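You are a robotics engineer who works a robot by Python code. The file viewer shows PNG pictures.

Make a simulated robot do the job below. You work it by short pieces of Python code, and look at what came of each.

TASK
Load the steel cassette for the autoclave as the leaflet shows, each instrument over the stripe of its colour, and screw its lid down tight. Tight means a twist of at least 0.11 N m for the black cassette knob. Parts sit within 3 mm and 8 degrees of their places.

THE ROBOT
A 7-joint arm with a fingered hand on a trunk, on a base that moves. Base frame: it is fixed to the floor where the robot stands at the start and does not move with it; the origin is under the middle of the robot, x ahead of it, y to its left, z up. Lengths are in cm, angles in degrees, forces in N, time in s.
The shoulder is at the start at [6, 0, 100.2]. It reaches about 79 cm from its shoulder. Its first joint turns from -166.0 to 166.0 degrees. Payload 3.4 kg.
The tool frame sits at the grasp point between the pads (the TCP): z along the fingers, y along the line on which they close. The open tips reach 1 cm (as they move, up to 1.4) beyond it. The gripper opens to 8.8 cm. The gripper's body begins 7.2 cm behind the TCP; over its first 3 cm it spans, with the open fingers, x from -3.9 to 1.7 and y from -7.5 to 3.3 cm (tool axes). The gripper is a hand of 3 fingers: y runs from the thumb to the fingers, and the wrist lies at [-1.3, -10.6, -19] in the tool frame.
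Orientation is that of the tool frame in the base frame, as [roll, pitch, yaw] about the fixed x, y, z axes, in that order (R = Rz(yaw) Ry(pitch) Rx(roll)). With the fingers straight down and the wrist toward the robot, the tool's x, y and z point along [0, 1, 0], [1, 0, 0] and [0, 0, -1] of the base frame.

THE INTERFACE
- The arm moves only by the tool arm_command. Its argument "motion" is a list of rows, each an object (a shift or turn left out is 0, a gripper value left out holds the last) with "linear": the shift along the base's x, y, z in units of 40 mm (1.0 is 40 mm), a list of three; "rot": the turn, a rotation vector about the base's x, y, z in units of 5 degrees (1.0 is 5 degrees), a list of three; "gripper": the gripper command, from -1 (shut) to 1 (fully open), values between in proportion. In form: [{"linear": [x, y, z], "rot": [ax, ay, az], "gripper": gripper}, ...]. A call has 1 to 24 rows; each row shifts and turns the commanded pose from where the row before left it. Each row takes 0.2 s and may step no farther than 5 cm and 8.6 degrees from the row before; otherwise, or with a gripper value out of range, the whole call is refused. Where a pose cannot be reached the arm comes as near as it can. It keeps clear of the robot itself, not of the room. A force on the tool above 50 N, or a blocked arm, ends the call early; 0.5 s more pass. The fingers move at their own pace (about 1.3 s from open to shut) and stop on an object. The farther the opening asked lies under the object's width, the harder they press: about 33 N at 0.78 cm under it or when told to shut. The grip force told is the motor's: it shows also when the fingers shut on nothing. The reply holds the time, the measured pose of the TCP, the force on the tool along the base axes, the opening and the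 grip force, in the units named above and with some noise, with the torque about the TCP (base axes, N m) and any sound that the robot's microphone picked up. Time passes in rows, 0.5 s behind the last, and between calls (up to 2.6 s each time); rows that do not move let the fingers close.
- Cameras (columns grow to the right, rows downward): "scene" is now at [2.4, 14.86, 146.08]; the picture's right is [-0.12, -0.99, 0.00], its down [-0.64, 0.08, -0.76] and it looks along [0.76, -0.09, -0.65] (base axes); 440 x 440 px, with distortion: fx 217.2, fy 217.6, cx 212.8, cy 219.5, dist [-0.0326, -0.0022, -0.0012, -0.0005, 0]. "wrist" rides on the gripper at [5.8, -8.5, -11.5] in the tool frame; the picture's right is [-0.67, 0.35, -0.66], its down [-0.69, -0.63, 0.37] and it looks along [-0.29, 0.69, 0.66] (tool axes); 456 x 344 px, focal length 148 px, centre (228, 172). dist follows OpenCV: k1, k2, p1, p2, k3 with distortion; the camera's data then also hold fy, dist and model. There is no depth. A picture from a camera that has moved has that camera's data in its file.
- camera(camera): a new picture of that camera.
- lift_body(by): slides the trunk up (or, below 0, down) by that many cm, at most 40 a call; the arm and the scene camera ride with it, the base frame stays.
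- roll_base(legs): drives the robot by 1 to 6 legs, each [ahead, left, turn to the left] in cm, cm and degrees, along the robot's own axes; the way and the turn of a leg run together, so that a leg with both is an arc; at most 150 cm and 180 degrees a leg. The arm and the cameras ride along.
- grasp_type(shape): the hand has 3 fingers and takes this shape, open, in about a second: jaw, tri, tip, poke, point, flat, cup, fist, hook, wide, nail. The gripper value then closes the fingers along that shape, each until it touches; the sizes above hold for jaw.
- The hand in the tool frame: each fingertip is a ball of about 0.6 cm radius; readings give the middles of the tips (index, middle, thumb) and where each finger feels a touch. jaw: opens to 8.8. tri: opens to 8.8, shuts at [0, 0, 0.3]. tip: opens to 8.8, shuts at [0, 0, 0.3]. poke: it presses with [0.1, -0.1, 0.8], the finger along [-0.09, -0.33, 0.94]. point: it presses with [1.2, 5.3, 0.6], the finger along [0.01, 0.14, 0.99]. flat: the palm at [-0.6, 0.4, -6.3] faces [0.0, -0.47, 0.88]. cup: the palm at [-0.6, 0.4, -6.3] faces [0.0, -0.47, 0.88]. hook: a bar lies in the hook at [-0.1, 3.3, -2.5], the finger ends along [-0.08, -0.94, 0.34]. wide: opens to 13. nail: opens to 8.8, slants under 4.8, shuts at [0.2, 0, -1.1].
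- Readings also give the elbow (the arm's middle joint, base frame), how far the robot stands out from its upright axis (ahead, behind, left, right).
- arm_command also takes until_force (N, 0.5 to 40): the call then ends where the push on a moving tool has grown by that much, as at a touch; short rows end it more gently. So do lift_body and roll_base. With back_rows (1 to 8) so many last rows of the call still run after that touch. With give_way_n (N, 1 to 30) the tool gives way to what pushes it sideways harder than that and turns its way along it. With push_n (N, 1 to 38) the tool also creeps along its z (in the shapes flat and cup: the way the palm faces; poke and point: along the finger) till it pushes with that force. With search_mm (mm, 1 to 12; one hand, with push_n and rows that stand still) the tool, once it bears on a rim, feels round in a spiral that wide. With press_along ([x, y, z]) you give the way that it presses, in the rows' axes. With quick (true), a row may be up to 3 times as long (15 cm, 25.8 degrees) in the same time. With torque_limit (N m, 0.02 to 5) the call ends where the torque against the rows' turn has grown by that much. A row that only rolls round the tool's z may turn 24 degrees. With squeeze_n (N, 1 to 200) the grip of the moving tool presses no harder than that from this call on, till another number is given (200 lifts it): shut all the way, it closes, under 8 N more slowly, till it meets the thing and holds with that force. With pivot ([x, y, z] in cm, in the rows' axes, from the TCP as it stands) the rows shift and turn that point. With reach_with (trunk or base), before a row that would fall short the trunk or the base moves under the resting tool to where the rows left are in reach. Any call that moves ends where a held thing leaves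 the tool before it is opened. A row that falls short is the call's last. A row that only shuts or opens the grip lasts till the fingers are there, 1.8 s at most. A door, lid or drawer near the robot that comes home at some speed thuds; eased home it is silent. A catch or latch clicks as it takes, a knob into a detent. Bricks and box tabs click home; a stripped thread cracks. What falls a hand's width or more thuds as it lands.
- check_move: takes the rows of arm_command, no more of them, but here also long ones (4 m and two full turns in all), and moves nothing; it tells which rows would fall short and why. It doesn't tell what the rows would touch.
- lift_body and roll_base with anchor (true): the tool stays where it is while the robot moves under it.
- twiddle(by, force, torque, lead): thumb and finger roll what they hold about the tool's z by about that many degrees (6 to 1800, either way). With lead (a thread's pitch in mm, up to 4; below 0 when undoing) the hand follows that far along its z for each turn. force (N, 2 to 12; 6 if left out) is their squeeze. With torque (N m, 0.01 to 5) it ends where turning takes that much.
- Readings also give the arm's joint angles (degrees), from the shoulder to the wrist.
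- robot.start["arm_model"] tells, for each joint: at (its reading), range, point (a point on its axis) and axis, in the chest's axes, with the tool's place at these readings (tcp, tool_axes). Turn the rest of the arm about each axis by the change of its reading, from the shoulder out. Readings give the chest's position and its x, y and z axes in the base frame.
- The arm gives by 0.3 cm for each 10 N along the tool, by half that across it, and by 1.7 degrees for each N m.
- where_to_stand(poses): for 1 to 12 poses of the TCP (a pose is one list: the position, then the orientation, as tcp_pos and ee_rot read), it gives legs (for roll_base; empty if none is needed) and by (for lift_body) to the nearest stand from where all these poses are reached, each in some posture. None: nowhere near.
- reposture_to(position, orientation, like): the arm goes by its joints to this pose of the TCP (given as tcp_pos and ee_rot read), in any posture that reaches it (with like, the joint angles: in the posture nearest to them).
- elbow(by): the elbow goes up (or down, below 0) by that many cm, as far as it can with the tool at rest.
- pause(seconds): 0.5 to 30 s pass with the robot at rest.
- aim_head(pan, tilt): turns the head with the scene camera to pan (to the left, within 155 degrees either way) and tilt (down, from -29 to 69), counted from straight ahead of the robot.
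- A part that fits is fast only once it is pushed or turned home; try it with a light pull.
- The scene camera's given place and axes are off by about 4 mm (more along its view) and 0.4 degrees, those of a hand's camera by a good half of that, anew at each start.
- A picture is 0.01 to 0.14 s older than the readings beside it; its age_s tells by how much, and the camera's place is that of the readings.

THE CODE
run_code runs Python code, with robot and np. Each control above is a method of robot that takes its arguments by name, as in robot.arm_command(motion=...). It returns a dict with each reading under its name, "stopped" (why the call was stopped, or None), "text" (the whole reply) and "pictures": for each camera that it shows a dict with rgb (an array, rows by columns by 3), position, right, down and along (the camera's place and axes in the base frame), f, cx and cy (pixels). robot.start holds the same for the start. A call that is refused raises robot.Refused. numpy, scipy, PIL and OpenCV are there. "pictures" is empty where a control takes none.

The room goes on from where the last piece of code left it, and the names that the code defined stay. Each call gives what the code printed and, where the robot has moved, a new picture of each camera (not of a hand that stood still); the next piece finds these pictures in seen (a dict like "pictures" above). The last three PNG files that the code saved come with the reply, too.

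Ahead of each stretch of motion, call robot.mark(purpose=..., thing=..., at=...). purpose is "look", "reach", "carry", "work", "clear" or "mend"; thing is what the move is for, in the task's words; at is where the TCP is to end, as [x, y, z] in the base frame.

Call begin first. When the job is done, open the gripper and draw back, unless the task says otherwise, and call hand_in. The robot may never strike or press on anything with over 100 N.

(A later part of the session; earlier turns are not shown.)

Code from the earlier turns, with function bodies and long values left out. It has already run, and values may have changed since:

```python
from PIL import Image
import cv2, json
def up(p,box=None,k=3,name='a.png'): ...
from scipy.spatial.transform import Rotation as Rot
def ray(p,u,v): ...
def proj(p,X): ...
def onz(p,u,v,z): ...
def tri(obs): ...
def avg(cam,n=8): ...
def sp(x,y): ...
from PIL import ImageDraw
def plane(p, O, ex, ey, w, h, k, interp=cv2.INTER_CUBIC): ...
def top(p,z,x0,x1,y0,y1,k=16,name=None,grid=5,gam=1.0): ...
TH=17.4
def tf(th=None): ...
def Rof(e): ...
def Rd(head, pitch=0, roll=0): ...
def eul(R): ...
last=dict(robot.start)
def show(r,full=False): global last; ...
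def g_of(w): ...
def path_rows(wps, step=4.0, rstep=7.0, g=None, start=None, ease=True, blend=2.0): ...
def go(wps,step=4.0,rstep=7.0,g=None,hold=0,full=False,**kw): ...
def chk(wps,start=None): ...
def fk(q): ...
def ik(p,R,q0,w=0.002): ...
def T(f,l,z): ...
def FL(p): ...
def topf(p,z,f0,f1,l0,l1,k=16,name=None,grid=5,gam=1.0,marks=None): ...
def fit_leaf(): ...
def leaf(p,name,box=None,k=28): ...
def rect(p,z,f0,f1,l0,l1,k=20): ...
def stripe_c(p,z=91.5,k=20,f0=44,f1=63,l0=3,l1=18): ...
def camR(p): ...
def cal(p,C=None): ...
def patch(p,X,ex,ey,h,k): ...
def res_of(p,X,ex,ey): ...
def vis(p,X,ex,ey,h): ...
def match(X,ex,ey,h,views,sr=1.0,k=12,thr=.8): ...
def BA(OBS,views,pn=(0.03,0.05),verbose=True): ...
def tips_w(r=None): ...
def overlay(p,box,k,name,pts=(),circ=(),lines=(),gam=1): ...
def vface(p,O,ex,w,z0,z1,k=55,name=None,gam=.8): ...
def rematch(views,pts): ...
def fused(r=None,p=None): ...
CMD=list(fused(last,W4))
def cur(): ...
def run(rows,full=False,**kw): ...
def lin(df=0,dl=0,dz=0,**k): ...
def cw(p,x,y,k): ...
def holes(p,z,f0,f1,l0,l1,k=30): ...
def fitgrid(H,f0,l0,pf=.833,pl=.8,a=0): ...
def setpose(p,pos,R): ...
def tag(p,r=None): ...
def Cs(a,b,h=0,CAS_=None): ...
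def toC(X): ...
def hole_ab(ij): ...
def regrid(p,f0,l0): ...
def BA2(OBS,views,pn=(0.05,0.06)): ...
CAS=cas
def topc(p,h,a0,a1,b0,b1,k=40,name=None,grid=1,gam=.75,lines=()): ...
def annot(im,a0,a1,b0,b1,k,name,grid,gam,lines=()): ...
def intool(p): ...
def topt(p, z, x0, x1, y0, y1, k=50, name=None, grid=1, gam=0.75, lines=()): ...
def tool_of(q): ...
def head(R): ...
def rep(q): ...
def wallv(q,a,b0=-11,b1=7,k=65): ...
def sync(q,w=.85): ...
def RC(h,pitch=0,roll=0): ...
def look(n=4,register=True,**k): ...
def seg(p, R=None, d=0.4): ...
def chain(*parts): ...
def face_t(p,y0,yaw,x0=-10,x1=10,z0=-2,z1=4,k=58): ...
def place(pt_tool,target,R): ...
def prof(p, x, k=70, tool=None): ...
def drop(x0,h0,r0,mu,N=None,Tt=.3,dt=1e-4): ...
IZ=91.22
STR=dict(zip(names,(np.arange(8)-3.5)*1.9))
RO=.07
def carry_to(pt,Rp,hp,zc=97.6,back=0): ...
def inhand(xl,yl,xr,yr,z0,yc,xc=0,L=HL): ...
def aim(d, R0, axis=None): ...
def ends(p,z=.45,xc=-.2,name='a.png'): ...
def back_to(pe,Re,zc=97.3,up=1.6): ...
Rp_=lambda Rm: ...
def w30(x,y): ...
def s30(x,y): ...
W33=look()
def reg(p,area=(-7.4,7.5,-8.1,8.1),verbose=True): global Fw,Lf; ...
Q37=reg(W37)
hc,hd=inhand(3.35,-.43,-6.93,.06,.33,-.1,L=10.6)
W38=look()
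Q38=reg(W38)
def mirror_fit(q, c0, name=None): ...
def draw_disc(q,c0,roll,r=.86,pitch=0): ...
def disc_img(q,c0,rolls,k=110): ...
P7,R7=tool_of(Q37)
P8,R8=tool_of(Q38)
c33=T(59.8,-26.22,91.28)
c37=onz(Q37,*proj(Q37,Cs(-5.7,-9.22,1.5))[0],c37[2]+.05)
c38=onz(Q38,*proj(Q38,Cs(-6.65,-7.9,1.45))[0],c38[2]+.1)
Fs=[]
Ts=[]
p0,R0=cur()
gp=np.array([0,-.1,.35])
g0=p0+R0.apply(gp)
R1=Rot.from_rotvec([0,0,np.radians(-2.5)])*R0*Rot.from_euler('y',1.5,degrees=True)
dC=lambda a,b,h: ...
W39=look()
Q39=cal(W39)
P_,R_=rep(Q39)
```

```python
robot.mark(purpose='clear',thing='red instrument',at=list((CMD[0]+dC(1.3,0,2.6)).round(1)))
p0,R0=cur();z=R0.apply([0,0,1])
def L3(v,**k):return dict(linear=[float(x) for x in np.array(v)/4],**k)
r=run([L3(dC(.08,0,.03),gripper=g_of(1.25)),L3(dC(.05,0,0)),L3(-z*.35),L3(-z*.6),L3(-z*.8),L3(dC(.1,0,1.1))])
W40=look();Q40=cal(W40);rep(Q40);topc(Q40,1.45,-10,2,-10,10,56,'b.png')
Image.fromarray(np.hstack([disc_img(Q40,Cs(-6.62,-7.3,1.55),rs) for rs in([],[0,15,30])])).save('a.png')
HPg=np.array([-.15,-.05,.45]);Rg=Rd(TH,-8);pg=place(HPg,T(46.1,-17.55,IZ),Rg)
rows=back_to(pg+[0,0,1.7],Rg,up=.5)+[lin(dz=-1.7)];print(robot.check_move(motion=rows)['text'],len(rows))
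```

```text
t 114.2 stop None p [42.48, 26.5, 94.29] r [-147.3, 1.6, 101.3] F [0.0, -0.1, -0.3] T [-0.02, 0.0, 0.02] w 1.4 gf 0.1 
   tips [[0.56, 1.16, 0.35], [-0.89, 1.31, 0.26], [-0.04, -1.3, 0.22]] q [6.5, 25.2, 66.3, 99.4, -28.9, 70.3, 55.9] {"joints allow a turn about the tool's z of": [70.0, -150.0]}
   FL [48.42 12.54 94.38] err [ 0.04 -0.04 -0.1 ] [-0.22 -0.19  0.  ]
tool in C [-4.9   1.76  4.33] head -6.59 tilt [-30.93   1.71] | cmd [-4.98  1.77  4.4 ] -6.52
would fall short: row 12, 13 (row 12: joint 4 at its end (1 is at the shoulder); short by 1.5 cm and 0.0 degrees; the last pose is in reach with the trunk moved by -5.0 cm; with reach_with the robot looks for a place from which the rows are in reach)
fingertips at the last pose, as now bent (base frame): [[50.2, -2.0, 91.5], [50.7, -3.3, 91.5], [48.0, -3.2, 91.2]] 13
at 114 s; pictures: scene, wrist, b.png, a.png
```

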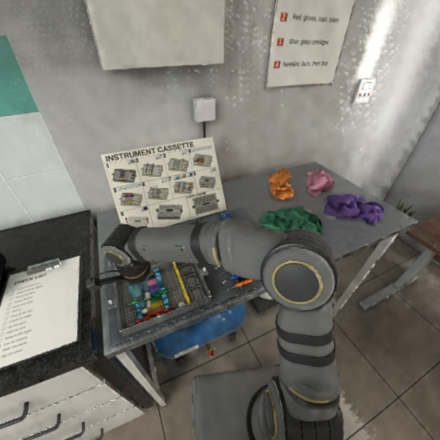

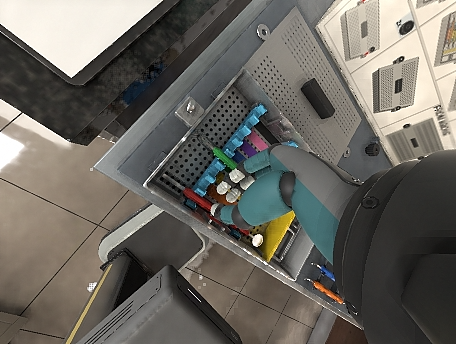

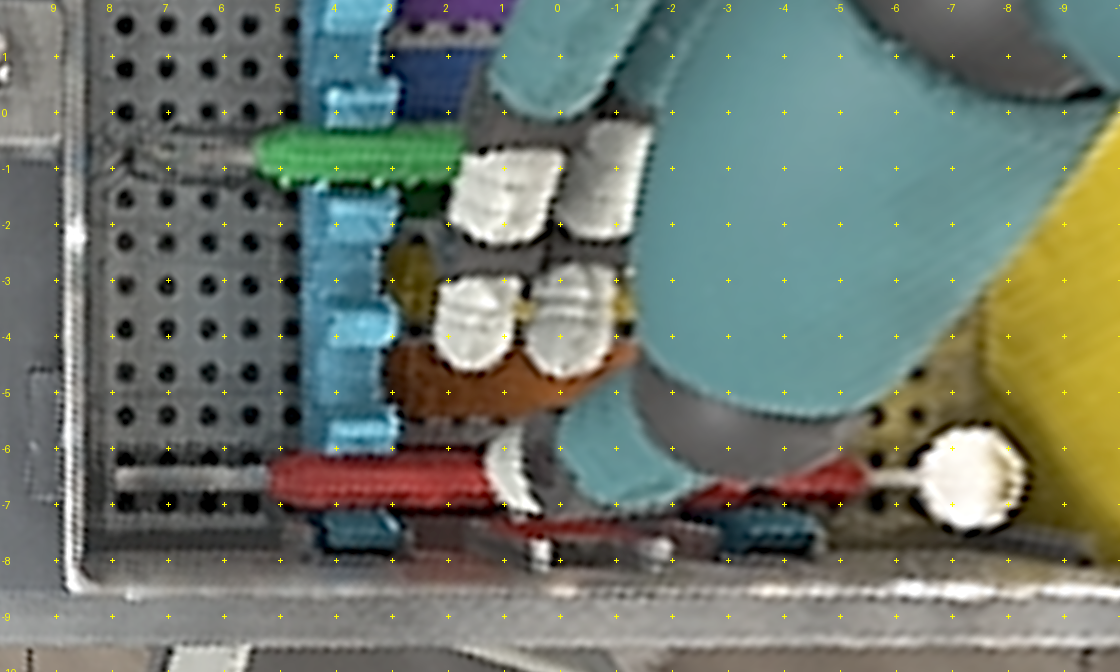

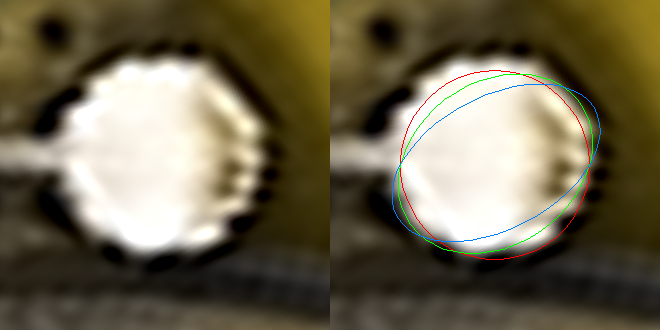

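```python
robot.mark(purpose='reach',thing='orange instrument',at=list(pg.round(1)))
p0,R0=cur();f,l,z=FL(p0)
rows=path_rows([(T(f,l-1.5,97),Rd(TH-5,26)),(T(48,l-8,98.4),Rd(TH-3,15)),(pg+[0,0,6.8],Rg)],step=3.5);print(robot.check_move(motion=rows)['text'],len(rows))
r=run(rows)
r=show(robot.lift_body(by=-5));CMD[0]=CMD[0]-[0,0,5];print(FL(fused()[0]),FL(CMD[0]),last['elbow'],last['chest position'])
W41=look();topf(cal(W41),IZ,41,59,-28,-7,52,'b.png',grid=1,gam=.8,marks=[FL(t) for t in tips_w()]);print(FL(pg),[FL(t).round(2) for t in tips_w()])
```

```text
every row is in reach
fingertips at the last pose, as now bent (base frame): [[50.2, -1.9, 98.2], [50.7, -3.2, 98.2], [48.0, -3.2, 98.0]] 11
t 117.3 stop None p [49.2, -2.79, 98.32] r [171.8, -0.1, 107.5] F [-0.3, -0.1, 0.4] T [0.02, 0.01, -0.01] w 1.14 gf 0.0 
   tips [[0.56, 1.16, 0.35], [-0.89, 1.31, 0.26], [-0.05, -1.26, 0.24]] q [5.1, -29.6, -7.8, 141.9, 34.7, 32.0, -54.7] {"joints allow a turn about the tool's z of": [20.0, -140.0]}
   FL [ 46.07 -17.45  98.39] err [-0.02 -0.05 -0.08] [ 0.12 -0.17  0.12]
t 118.4 stop None p [49.05, -2.75, 93.44] r [171.9, -0.1, 107.5] F [0.4, -0.4, 0.5] T [-0.01, 0.02, 0.05] w 1.14 gf 0.1 
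   tips [[0.56, 1.16, 0.35], [-0.89, 1.31, 0.26], [-0.05, -1.26, 0.24]] q [5.3, -29.7, -7.6, 141.8, 34.5, 32.2, -54.4] 
[ 46.07103971 -17.38935685  93.39690518] [ 46.08283414 -17.41208685  93.45260479] [7.38, -2.56, 119.5] [11.5, -2.86, 94.92]
[ 46.08688551 -17.4         91.67257929] [array([ 47.18, -16.73,  93.26]), array([ 47.32, -18.18,  93.37]), array([ 44.77, -17.34,  93.02])]
at 118 s; pictures: scene, wrist, b.png
```

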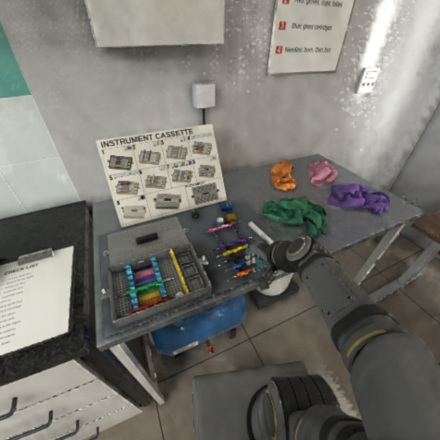

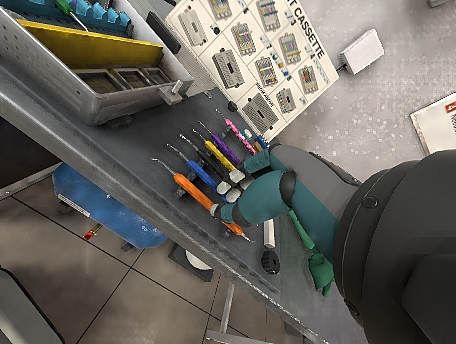

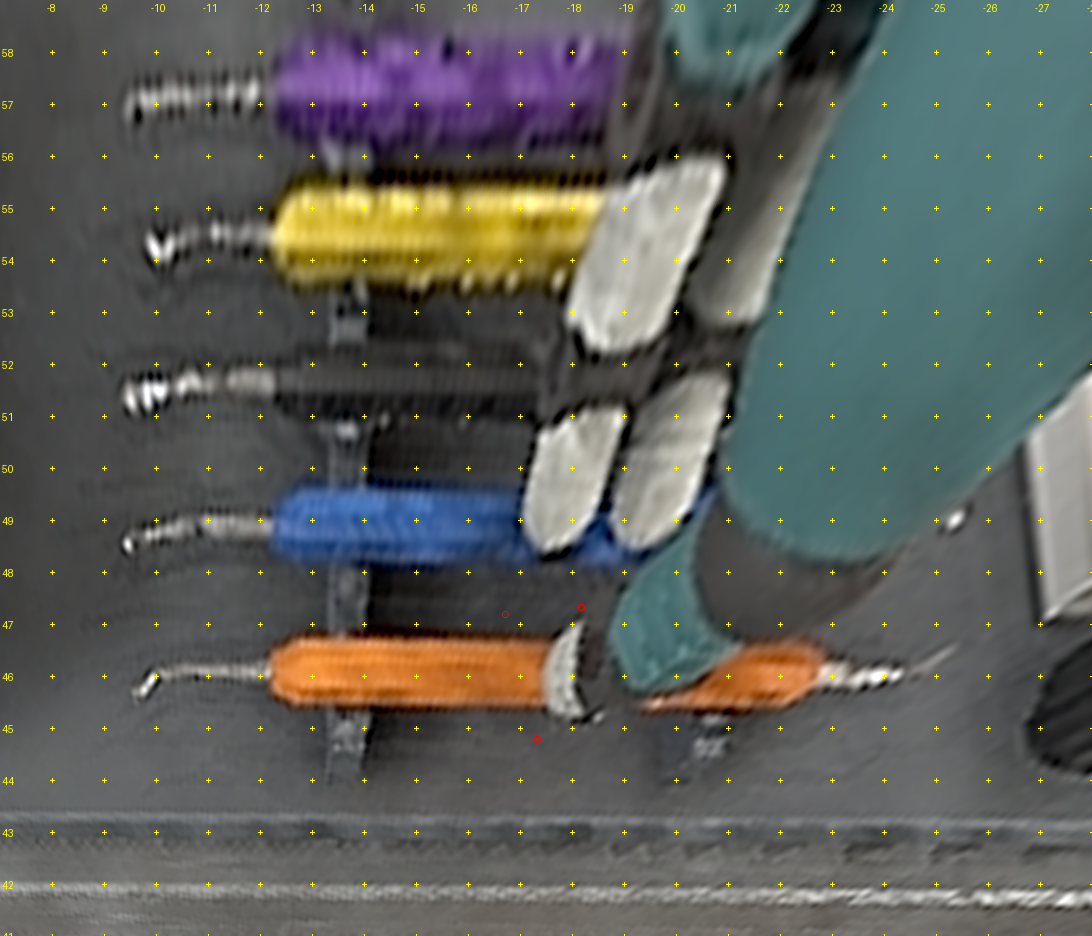

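```python
def pick(pg,Rg,sq=8,ax=None):
    r=run(chain((pg,Rg,.45)),until_force=3)
    if r['stopped']:return None
    r=run([dict(gripper=-1)],squeeze_n=sq)
    W=look(3);print('tcp',FL(W['tcp'][0]).round(2),'aim',FL(pg).round(2));return W
pg=place(HPg,T(46.05,-17.52,IZ),Rg)
W42=pick(pg,Rg);ends(W42)
```

```text
t 120.5 stop None p [49.18, -2.68, 91.41] r [171.9, -0.1, 107.5] F [0.5, 0.2, -0.5] T [0.01, -0.02, 0.02] w 1.14 gf 0.0 
   tips [[0.56, 1.16, 0.35], [-0.89, 1.31, 0.26], [-0.05, -1.26, 0.24]] q [2.8, -28.2, -9.9, 144.4, 37.2, 28.3, -58.2] {"joints allow a turn about the tool's z of": [10.0, -140.0]}
   FL [ 46.15 -17.35  91.43] err [ 0.12  0.02 -0.24] [ 0.14 -0.11  0.06]
t 121.5 stop None p [49.18, -2.67, 91.39] r [171.9, -0.1, 107.5] F [-0.1, 0.2, 0.0] T [0.01, -0.01, 0.03] w 0.57 gf 7.9 
   tips [[0.48, 0.87, 0.31], [-0.92, 0.9, 0.3], [0.03, -0.8, 0.2]] q [2.7, -28.2, -9.9, 144.4, 37.2, 28.3, -58.2] {'mean force': [-0.18, -0.1, 0.58], 'touch': [[0.56, 0.46, 0.23], [-0.91, 0.52, 0.31], [-0.06, -0.43, 0.28]], "joints allow a turn about the tool's z of": [10.0, -140.0]}
   FL [ 46.16 -17.32  91.42] err [ 0.1   0.04 -0.19] [ 0.14 -0.11  0.11]
tcp [ 46.19 -17.4   91.44] aim [ 46.04 -17.37  91.67]
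at 122 s; pictures: scene, wrist, a.png
```

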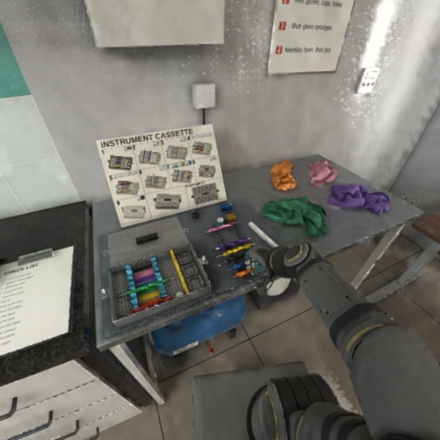

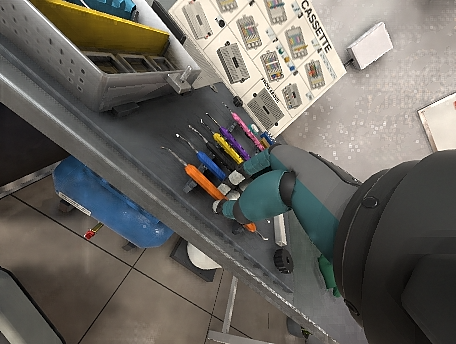

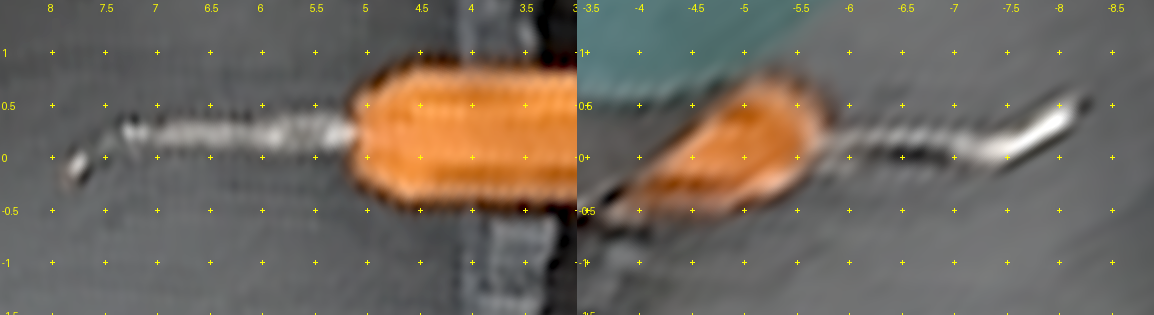

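```python
robot.mark(purpose='mend',thing='orange instrument',at=list(pg.round(1)))
CMD[0]=W42['tcp'][0].copy()
r=run([dict(gripper=g_of(1.2)),lin(dz=.25,df=-.03),{},dict(gripper=-1)],squeeze_n=8)
W43=look(3);print('tcp',FL(W43['tcp'][0]).round(2));ends(W43)
```

```text
t 124.2 stop None p [49.03, -2.71, 91.74] r [171.9, -0.1, 107.5] F [0.1, -0.4, -0.1] T [0.02, 0.04, 0.03] w 0.51 gf 8.6 
   tips [[0.48, 0.87, 0.31], [-0.92, 0.9, 0.3], [0.03, -0.8, 0.2]] q [3.2, -28.6, -9.5, 144.1, 36.6, 28.9, -57.5] {'mean force': [0.14, -0.05, 0.19], 'touch': [[0.4, 0.51, 0.37], [-0.89, 0.51, 0.22], [-0.08, -0.38, 0.32]], "joints allow a turn about the tool's z of": [20.0, -140.0]}
   FL [ 46.06 -17.34  91.75] err [-0.1   0.06  0.06] [ 0.09 -0.11  0.09]
tcp [ 46.09 -17.38  91.77]
at 124 s; pictures: scene, wrist, a.png
```

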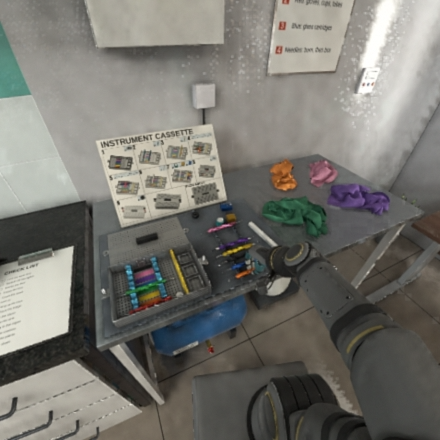

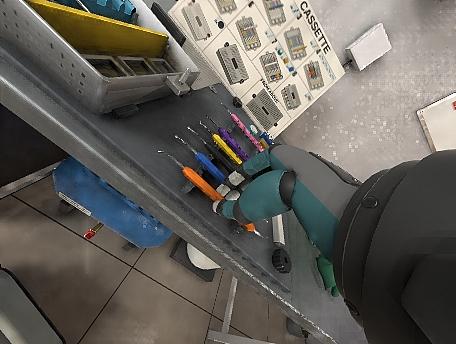

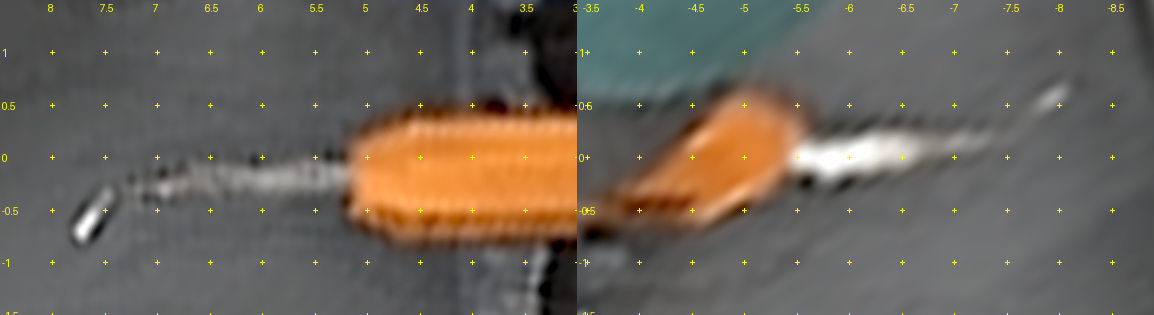

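```python
hp=np.array([-.2,.05,.52]);Rp=RC(-1,4);a=STR['orange']+RO
robot.mark(purpose='carry',thing='orange instrument',at=list(place(hp,Cs(a,0,1.5),Rp).round(1)))
rows=carry_to(Cs(a,0,3.6),Rp,hp,zc=97.4);print(robot.check_move(motion=rows)['text'],len(rows))
r=run(rows);print(last['elbow'])
W44=look();Q44=reg(W44);rep(Q44)
Image.fromarray(np.vstack([ends(W43),ends(W44)])).save('a.png');topc(Q44,1.45,-10,3,-10,10,56,'b.png')
```

```text
every row is in reach
fingertips at the last pose, as now bent (base frame): [[43.7, 25.8, 93.9], [44.1, 24.4, 93.9], [42.2, 24.8, 94.1]] 13
t 127.8 stop None p [42.89, 25.07, 94.04] r [-176.3, -0.1, 106.0] F [0.1, -0.2, -0.7] T [0.03, 0.01, 0.06] w 0.52 gf 8.0 
   tips [[0.49, 0.79, 0.34], [-0.92, 0.9, 0.3], [-0.06, -0.83, 0.3]] q [7.0, -17.5, 53.9, 119.6, -4.8, 42.6, 36.0] {'touch': [[0.57, 0.49, 0.39], [-0.9, 0.46, 0.28], [0.03, -0.42, 0.43]], "joints allow a turn about the tool's z of": [40.0, -180.0]}
   FL [48.53 11.03 94.04] err [-0.14  0.03 -0.14] [ 0.1  -0.19  0.02]
[11.62, 0.33, 120.36]
reg: few inliers 3
tool in C [-4.84  0.24  3.99] head -0.92 tilt [-3.79  0.18] | cmd [-4.73  0.21  4.09] -1.0
at 128 s; pictures: scene, wrist, a.png, b.png
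```

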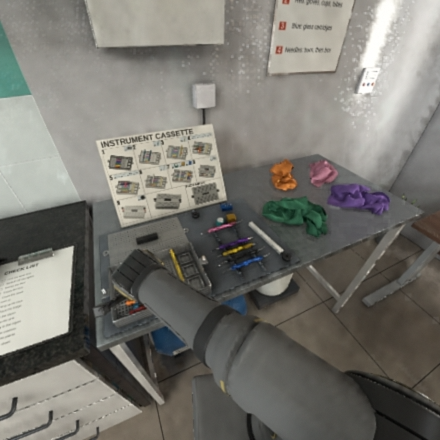

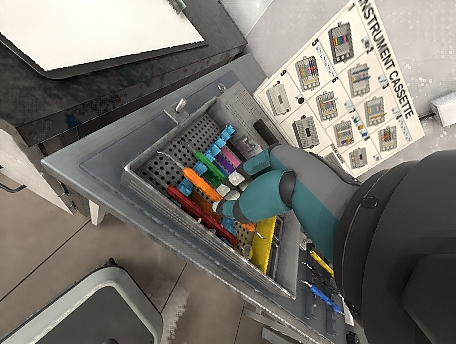

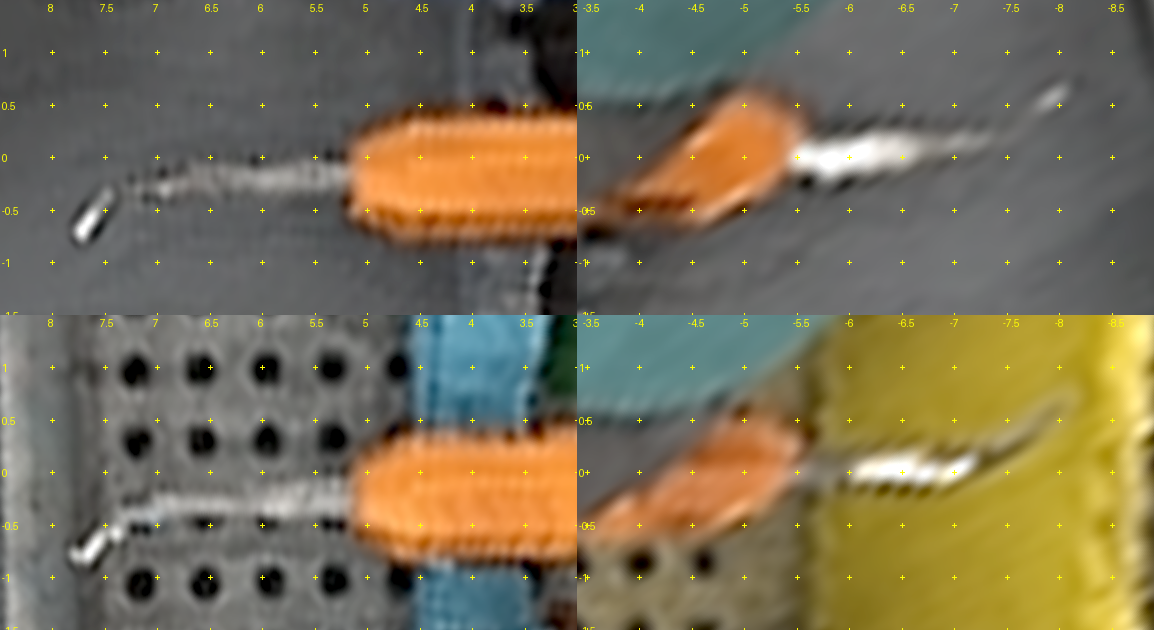

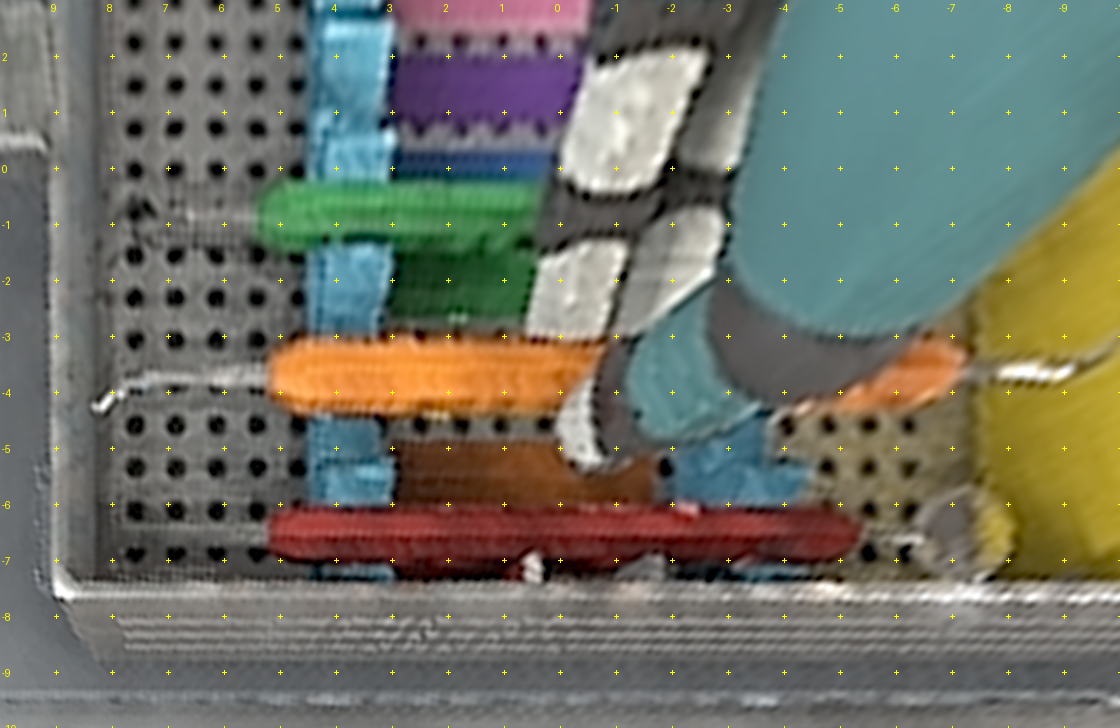

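```python
def holes(p,z,f0,f1,l0,l1,k=30):
    im=rect(p,z,f0,f1,l0,l1,k).astype(np.float32);g=im.mean(2)
    ok=cv2.erode((rect(dict(p,rgb=np.full_like(p['rgb'],255)),z,f0,f1,l0,l1,k)[...,0]>250).astype(np.uint8),np.ones((21,21),np.uint8))
    m=cv2.GaussianBlur(g,(0,0),.28*k);d=m-cv2.GaussianBlur(g,(0,0),.11*k)
    ch=cv2.dilate((im.max(2)-im.min(2)>45).astype(np.uint8),np.ones((int(.6*k),)*2,np.uint8))
    pk=(d==cv2.dilate(d,np.ones((int(.5*k),)*2,np.uint8)))&(d>.14*m)&(ok>0)&(ch==0)
    out=[]
    for y,x in zip(*np.nonzero(pk)):
        if min(x,y)<2 or x>d.shape[1]-3 or y>d.shape[0]-3:continue
        dx=-.5*(d[y,x+1]-d[y,x-1])/(d[y,x-1]-2*d[y,x]+d[y,x+1]-1e-9);dy=-.5*(d[y+1,x]-d[y-1,x])/(d[y-1,x]-2*d[y,x]+d[y+1,x]-1e-9)
        out.append((f1-(y+dy+.5)/k,l1-(x+dx+.5)/k))
    return np.array(out).reshape(-1,2)
Q40=reg(W40);Q44=reg(W44);P_,R_=rep(Q44)
hc,hd=inhand(5.15,-.26,-5.5,.03,.45,.03,L=10.65)
print([toC(P_+R_.apply(hc+hd*s)).round(2) for s in(8,3.6,0,-3.6,-8)])
Image.fromarray(np.vstack([topc(Q40,1.47,-8,1,-10,10,56),topc(Q44,1.47,-8,1,-10,10,56)])).save('a.png')
```

```text
reg n 70 shift C [ 0.02 -0.1  -0.09] rot [-0.11 -0.04  0.05] res 0.04
reg n 60 shift C [ 0.03 -0.08 -0.01] rot [-0.05  0.05  0.04] res 0.03
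tool in C [-4.81  0.15  3.99] head -1.0 tilt [-3.78  0.16] | cmd [-4.73  0.21  4.09] -1.0
centre [-0.2  -0.01  0.6 ] yaw -0.5 dip of +x end 1.4
[array([-4.81,  7.95,  3.21]), array([-4.83,  3.55,  3.31]), array([-4.86, -0.05,  3.39]), array([-4.88, -3.64,  3.47]), array([-4.91, -8.04,  3.57])]
at 128 s; pictures: a.png
```

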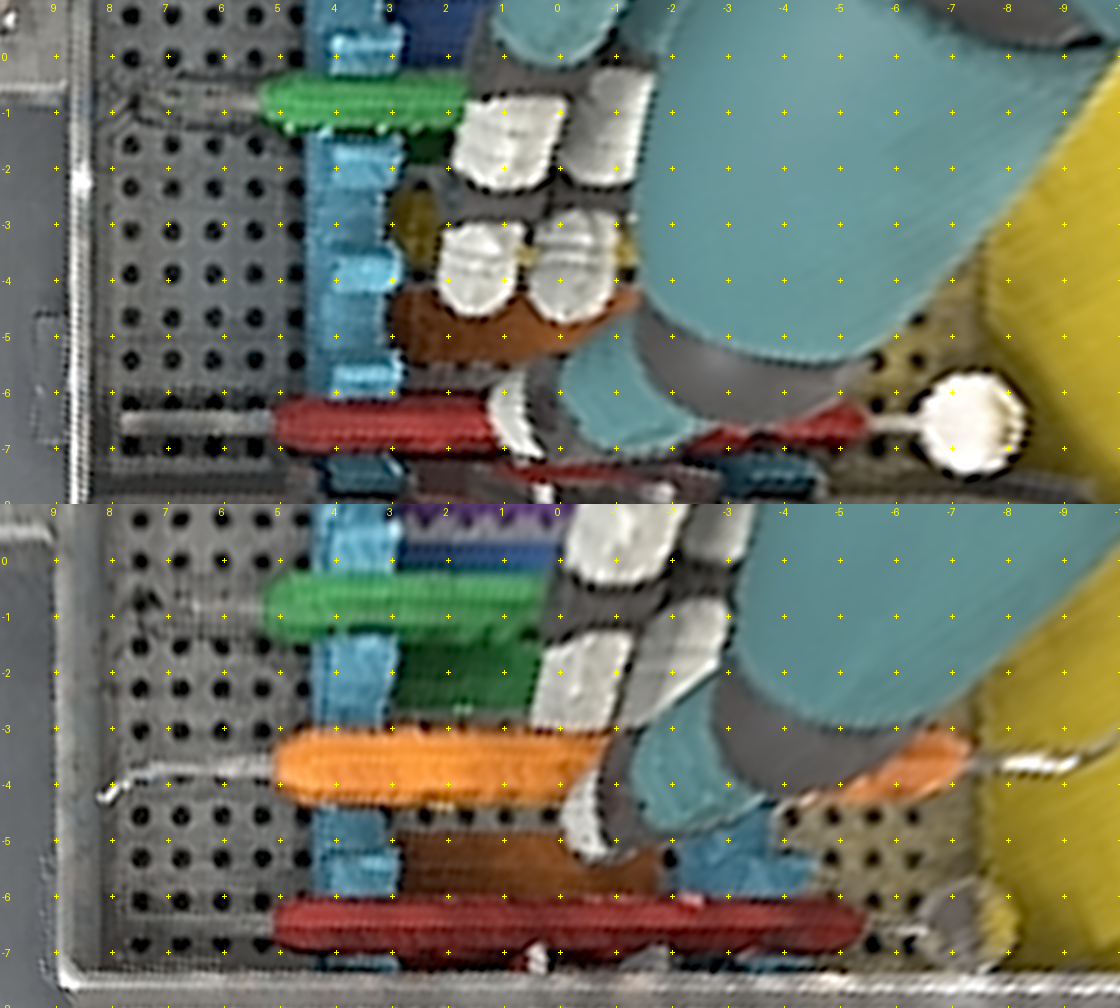

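```python
RO=.11
def lower(name,hc,hd,R0,hend=1.1,force=5,db=0,da=0):
    Rp=aim(hd,R0);a=STR[name]+RO+da
    r=run(chain((place(hc,Cs(a,db,2.7),Rp),Rp,.35),(place(hc,Cs(a,db,2.0),Rp),None,.3),(place(hc,Cs(a,db,hend),Rp),None,.16)),until_force=force)
    W=look();Q=reg(W);P_,R_=rep(Q);print([toC(P_+R_.apply(hc+hd*s)).round(2) for s in(3.6,0,-3.6)]);return W,Q
sync(Q44,.5)
W45,Q45=lower('orange',hc,hd,RC(0,4))
Image.fromarray(np.vstack([ends(W44),ends(W45)])).save('a.png');topc(Q45,1.47,-9,2,-10,10,56,'b.png');up(W45,(150,130,300,280),7,'c.png')
```

```text
t 130.5 stop None p [43.18, 25.21, 92.02] r [-176.2, -1.4, 106.0] F [0.1, -0.3, 3.6] T [0.01, 0.03, -0.01] w 0.52 gf 7.9 
   tips [[0.49, 0.79, 0.34], [-0.92, 0.9, 0.3], [0.01, -0.75, 0.22]] q [8.2, -15.8, 55.7, 122.3, -6.1, 38.0, 38.0] {'touch': [[0.6, 0.51, 0.38], [-0.87, 0.51, 0.35], [-0.07, -0.39, 0.32]], "joints allow a turn about the tool's z of": [40.0, -190.0]}
   FL [48.81 11.1  92.06] err [0.04 0.12 0.3 ] [-0.01 -0.22 -0.26]
reg n 58 shift C [-0.02 -0.01  0.  ] rot [-0.05  0.    0.05] res 0.04
tool in C [-4.6   0.19  1.97] head -0.88 tilt [-3.73  1.39] | cmd [-4.58  0.21  1.78] -0.55
[array([-4.62,  3.6 ,  1.37]), array([-4.65,  0.  ,  1.37]), array([-4.67, -3.6 ,  1.37])]
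at 131 s; pictures: scene, wrist, a.png, b.png, c.png
```

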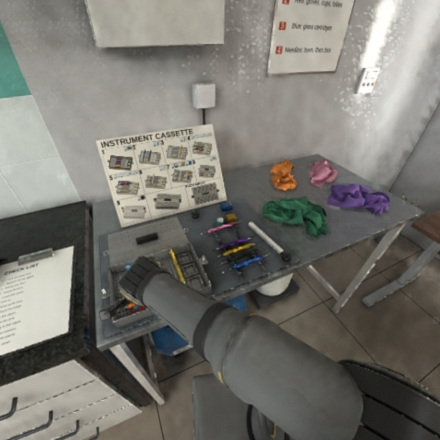

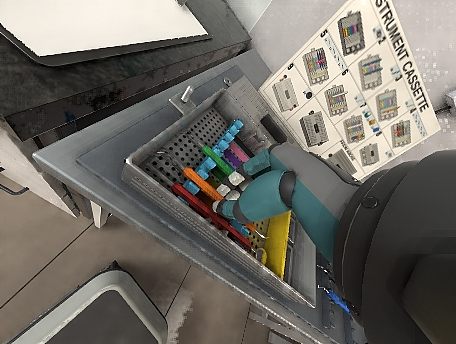

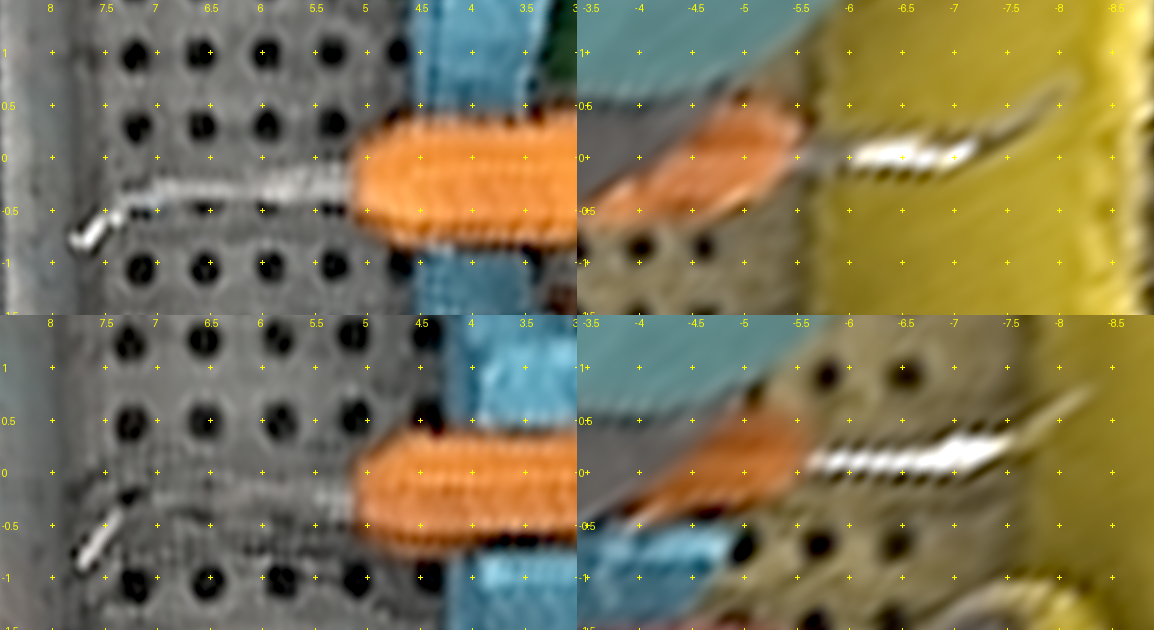

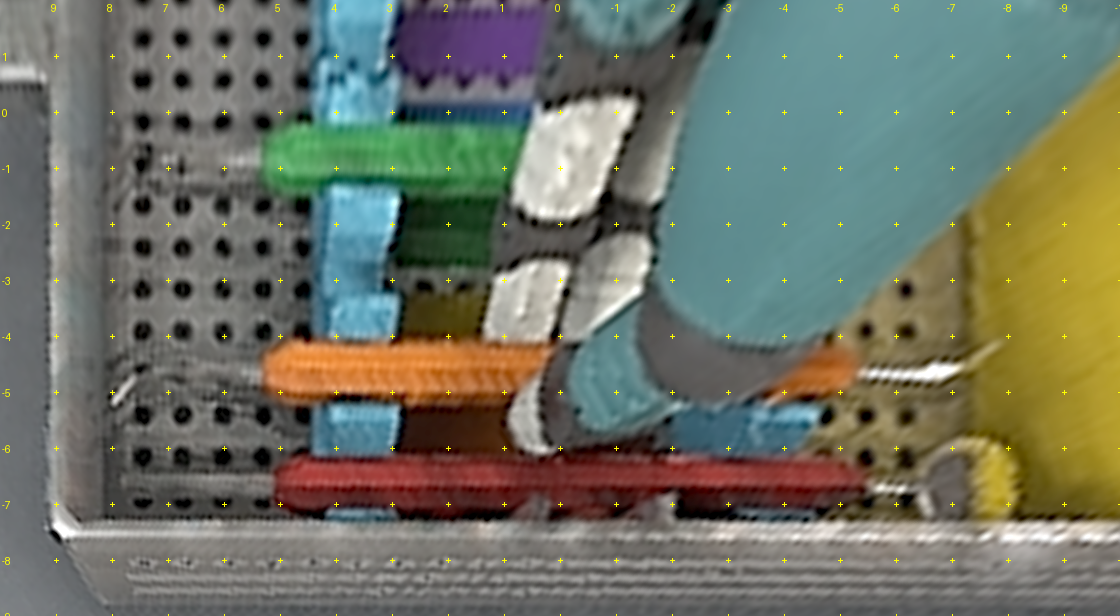

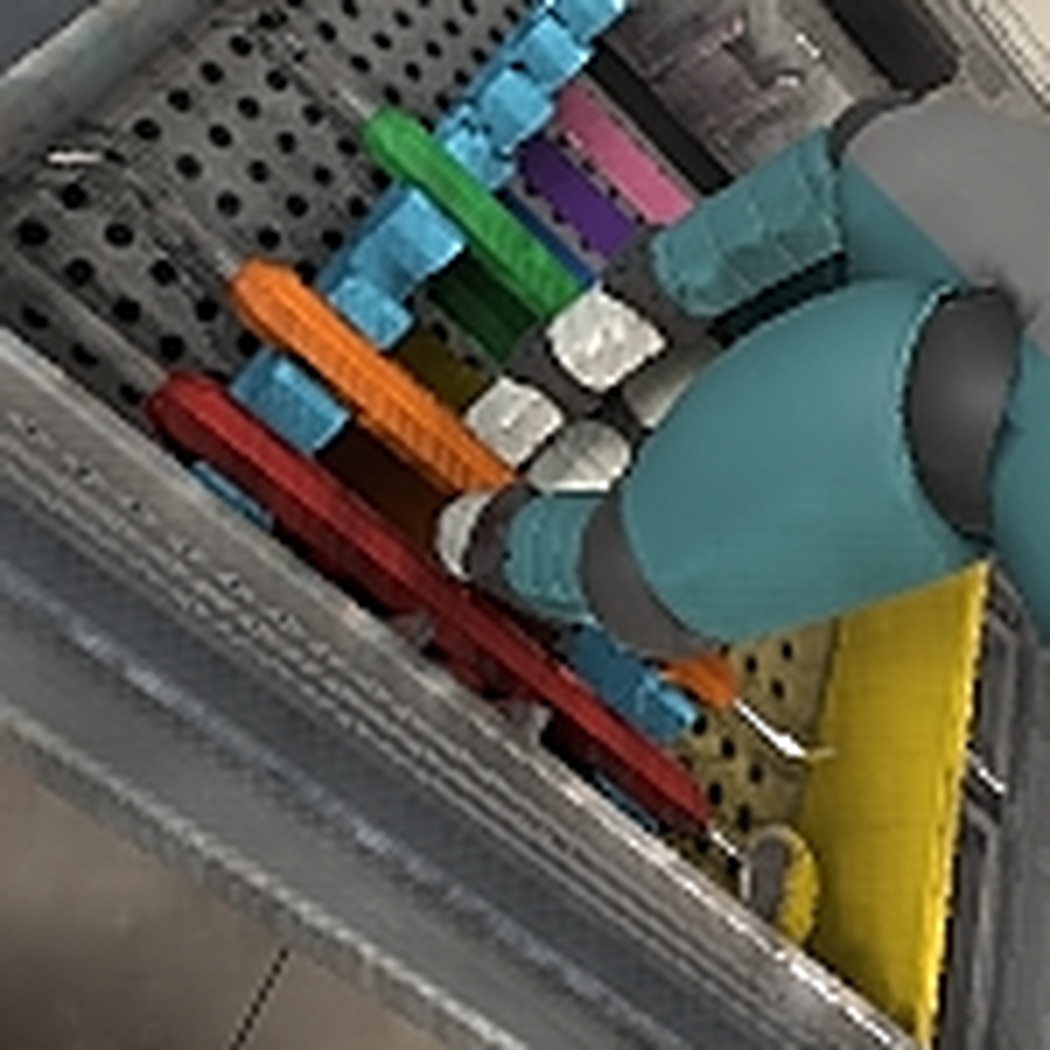

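```python
def release(shift=.2,g=1.25,mark=None):
    r=run([L3(dC(shift*.6,0,.25),gripper=g_of(g)),L3(dC(shift*.4,0,.2)),L3(dC(0,0,.6)),L3(dC(0,0,1.0))])
    W=look(3);Q=reg(W);sync(Q,.5);return W,Q
robot.mark(purpose='clear',thing='orange instrument',at=list((CMD[0]+[0,0,4]).round(1)))
W46,Q46=release();topc(Q46,1.47,-9,2,-10,10,56,'a.png')
HPg=np.array([-.15,0,.53]);Rg=Rd(TH-.7,-8);pg=place(HPg,T(54.5,-17.55,IZ),Rg)
robot.mark(purpose='reach',thing='yellow instrument',at=list(pg.round(1)))
def over(pe,Re,zc=97.3):
    rows=back_to(pe,Re,zc,up=0.001)[1:];t=robot.check_move(motion=rows)['text'];print(t.split('\n')[0],len(rows))
    if not t.startswith('every'):return None
    r=run(rows);print(last['elbow']);return look()
W47=over(pg+[0,0,1.7],Rg)
topf(cal(W47),IZ,47,63,-28,-7,52,'b.png',grid=1,gam=.8,marks=[FL(t) for t in tips_w()]);print(FL(pg),FL(W47['tcp'][0]),[FL(t).round(2) for t in tips_w()])
```

```text
t 131.9 stop None p [43.37, 25.22, 93.89] r [-176.1, -1.2, 106.1] F [-0.4, 1.4, -0.2] T [0.01, 0.01, -0.01] w 1.03 gf 0.0 
   tips [[0.55, 1.21, 0.38], [-0.87, 1.11, 0.29], [0.0, -1.33, 0.3]] q [6.9, -16.6, 53.4, 119.7, -4.5, 41.3, 35.7] {"joints allow a turn about the tool's z of": [50.0, -180.0]}
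   FL [48.97 11.08 93.89] err [-0.    0.07  0.  ] [-0.13 -0.14 -0.21]
reg n 59 shift C [-0.09 -0.05 -0.03] rot [-0.04  0.04  0.05] res 0.04
every row is in reach 11
t 134.6 stop None p [57.02, -0.38, 93.47] r [172.1, -0.1, 106.9] F [0.2, 0.2, -0.6] T [0.02, 0.02, 0.01] w 1.07 gf 0.1 
   tips [[0.55, 1.21, 0.38], [-0.87, 1.11, 0.29], [0.0, -1.33, 0.3]] q [-10.9, -12.2, -14.7, 127.4, 29.8, 24.8, -44.2] {"joints allow a turn about the tool's z of": [0.0, -150.0]}
   FL [ 54.37 -17.43  93.47] err [-0.06 -0.03  0.03] [0.13 0.09 0.16]
[15.55, -3.79, 121.24]
[ 54.42807631 -17.39911005  91.74484208] [ 54.39450806 -17.46467721  93.48059567] [array([ 55.55, -16.87,  93.26]), array([ 55.43, -18.29,  93.33]), array([ 53.02, -17.4 ,  92.99])]
at 135 s; pictures: scene, wrist, a.png, b.png
```

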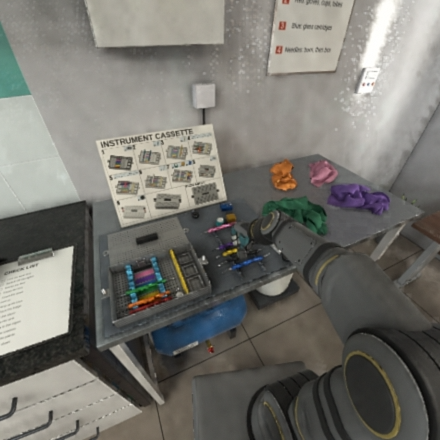

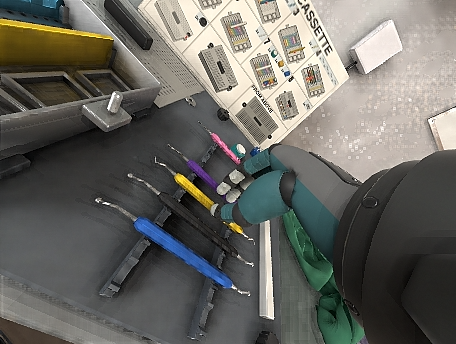

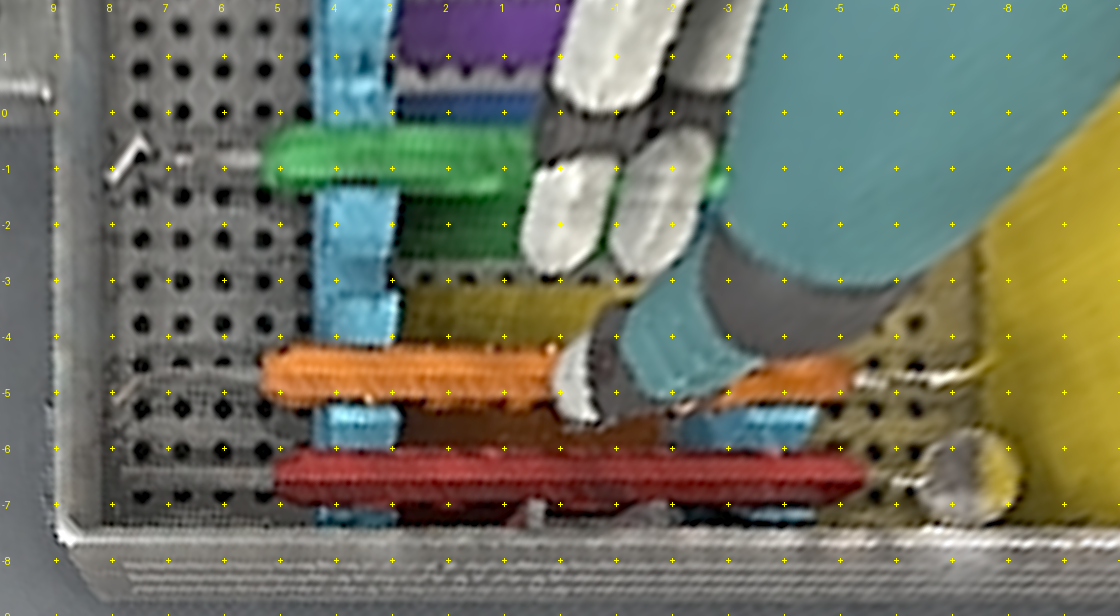

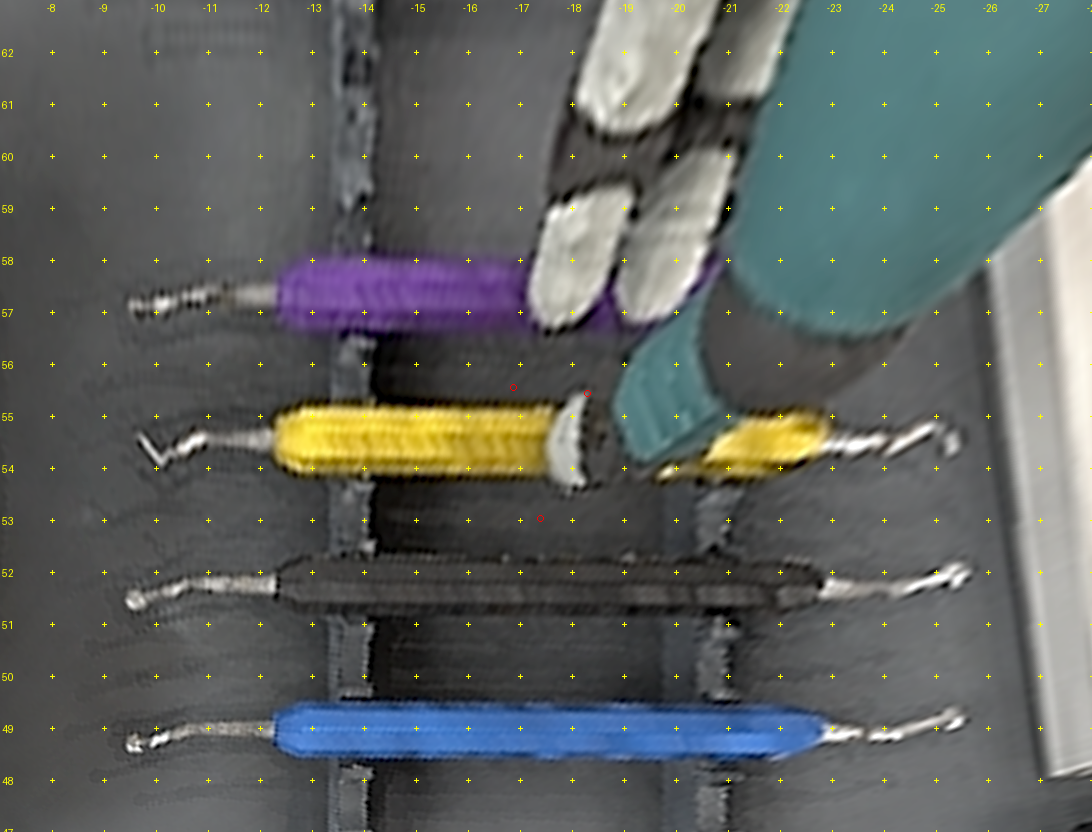

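```python
sync(cal(W47),.4)
pg=place(HPg+[0,-.08,0],T(54.5,-17.57,IZ),Rg)
def pick(pg,Rg,sq=8):
    p0,_=cur();d=pg-p0;side=d*[1,1,0]
    r=run(chain((p0+side+[0,0,d[2]*.3],Rg,.5),(pg,Rg,.45)),until_force=3)
    if r['stopped']:return None
    e=fused()[0][2]-pg[2]
    r=run(([lin(dz=-e*.8)] if abs(e)>.14 else [])+[dict(gripper=-1)],squeeze_n=sq)
    W=look(3);print('tcp',FL(W['tcp'][0]).round(2),'aim',FL(pg).round(2));return W
W48=pick(pg,Rg);ends(W48)
```

```text
t 136.1 stop None p [57.27, -0.39, 91.69] r [172.1, 0.0, 106.9] F [0.4, 0.1, 0.3] T [0.01, 0.02, -0.02] w 1.07 gf 0.2 
   tips [[0.55, 1.21, 0.38], [-0.87, 1.11, 0.29], [0.0, -1.33, 0.3]] q [-12.8, -10.3, -16.7, 129.0, 34.2, 22.0, -49.0] {"joints allow a turn about the tool's z of": [0.0, -150.0]}
   FL [ 54.56 -17.49  91.69] err [ 0.05 -0.07 -0.07] [0.07 0.18 0.14]
t 137.3 stop None p [57.23, -0.32, 91.9] r [172.1, -0.1, 106.9] F [0.6, -0.3, 1.3] T [0.03, 0.03, -0.01] w 0.25 gf 8.1 
   tips [[0.54, 0.83, 0.46], [-0.94, 0.84, 0.3], [-0.01, -0.96, 0.37]] q [-12.7, -10.4, -16.6, 128.9, 34.1, 22.0, -48.9] {'mean force': [0.08, -0.15, 0.94], 'touch': [[0.53, 0.39, 0.46], [-0.94, 0.51, 0.49], [0.03, -0.47, 0.38]], "joints allow a turn about the tool's z of": [0.0, -150.0]}
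   FL [ 54.57 -17.47  91.86] err [ 0.05 -0.03  0.12] [0.08 0.1  0.13]
tcp [ 54.54 -17.52  91.87] aim [ 54.51 -17.42  91.76]
at 137 s; pictures: scene, wrist, a.png
```

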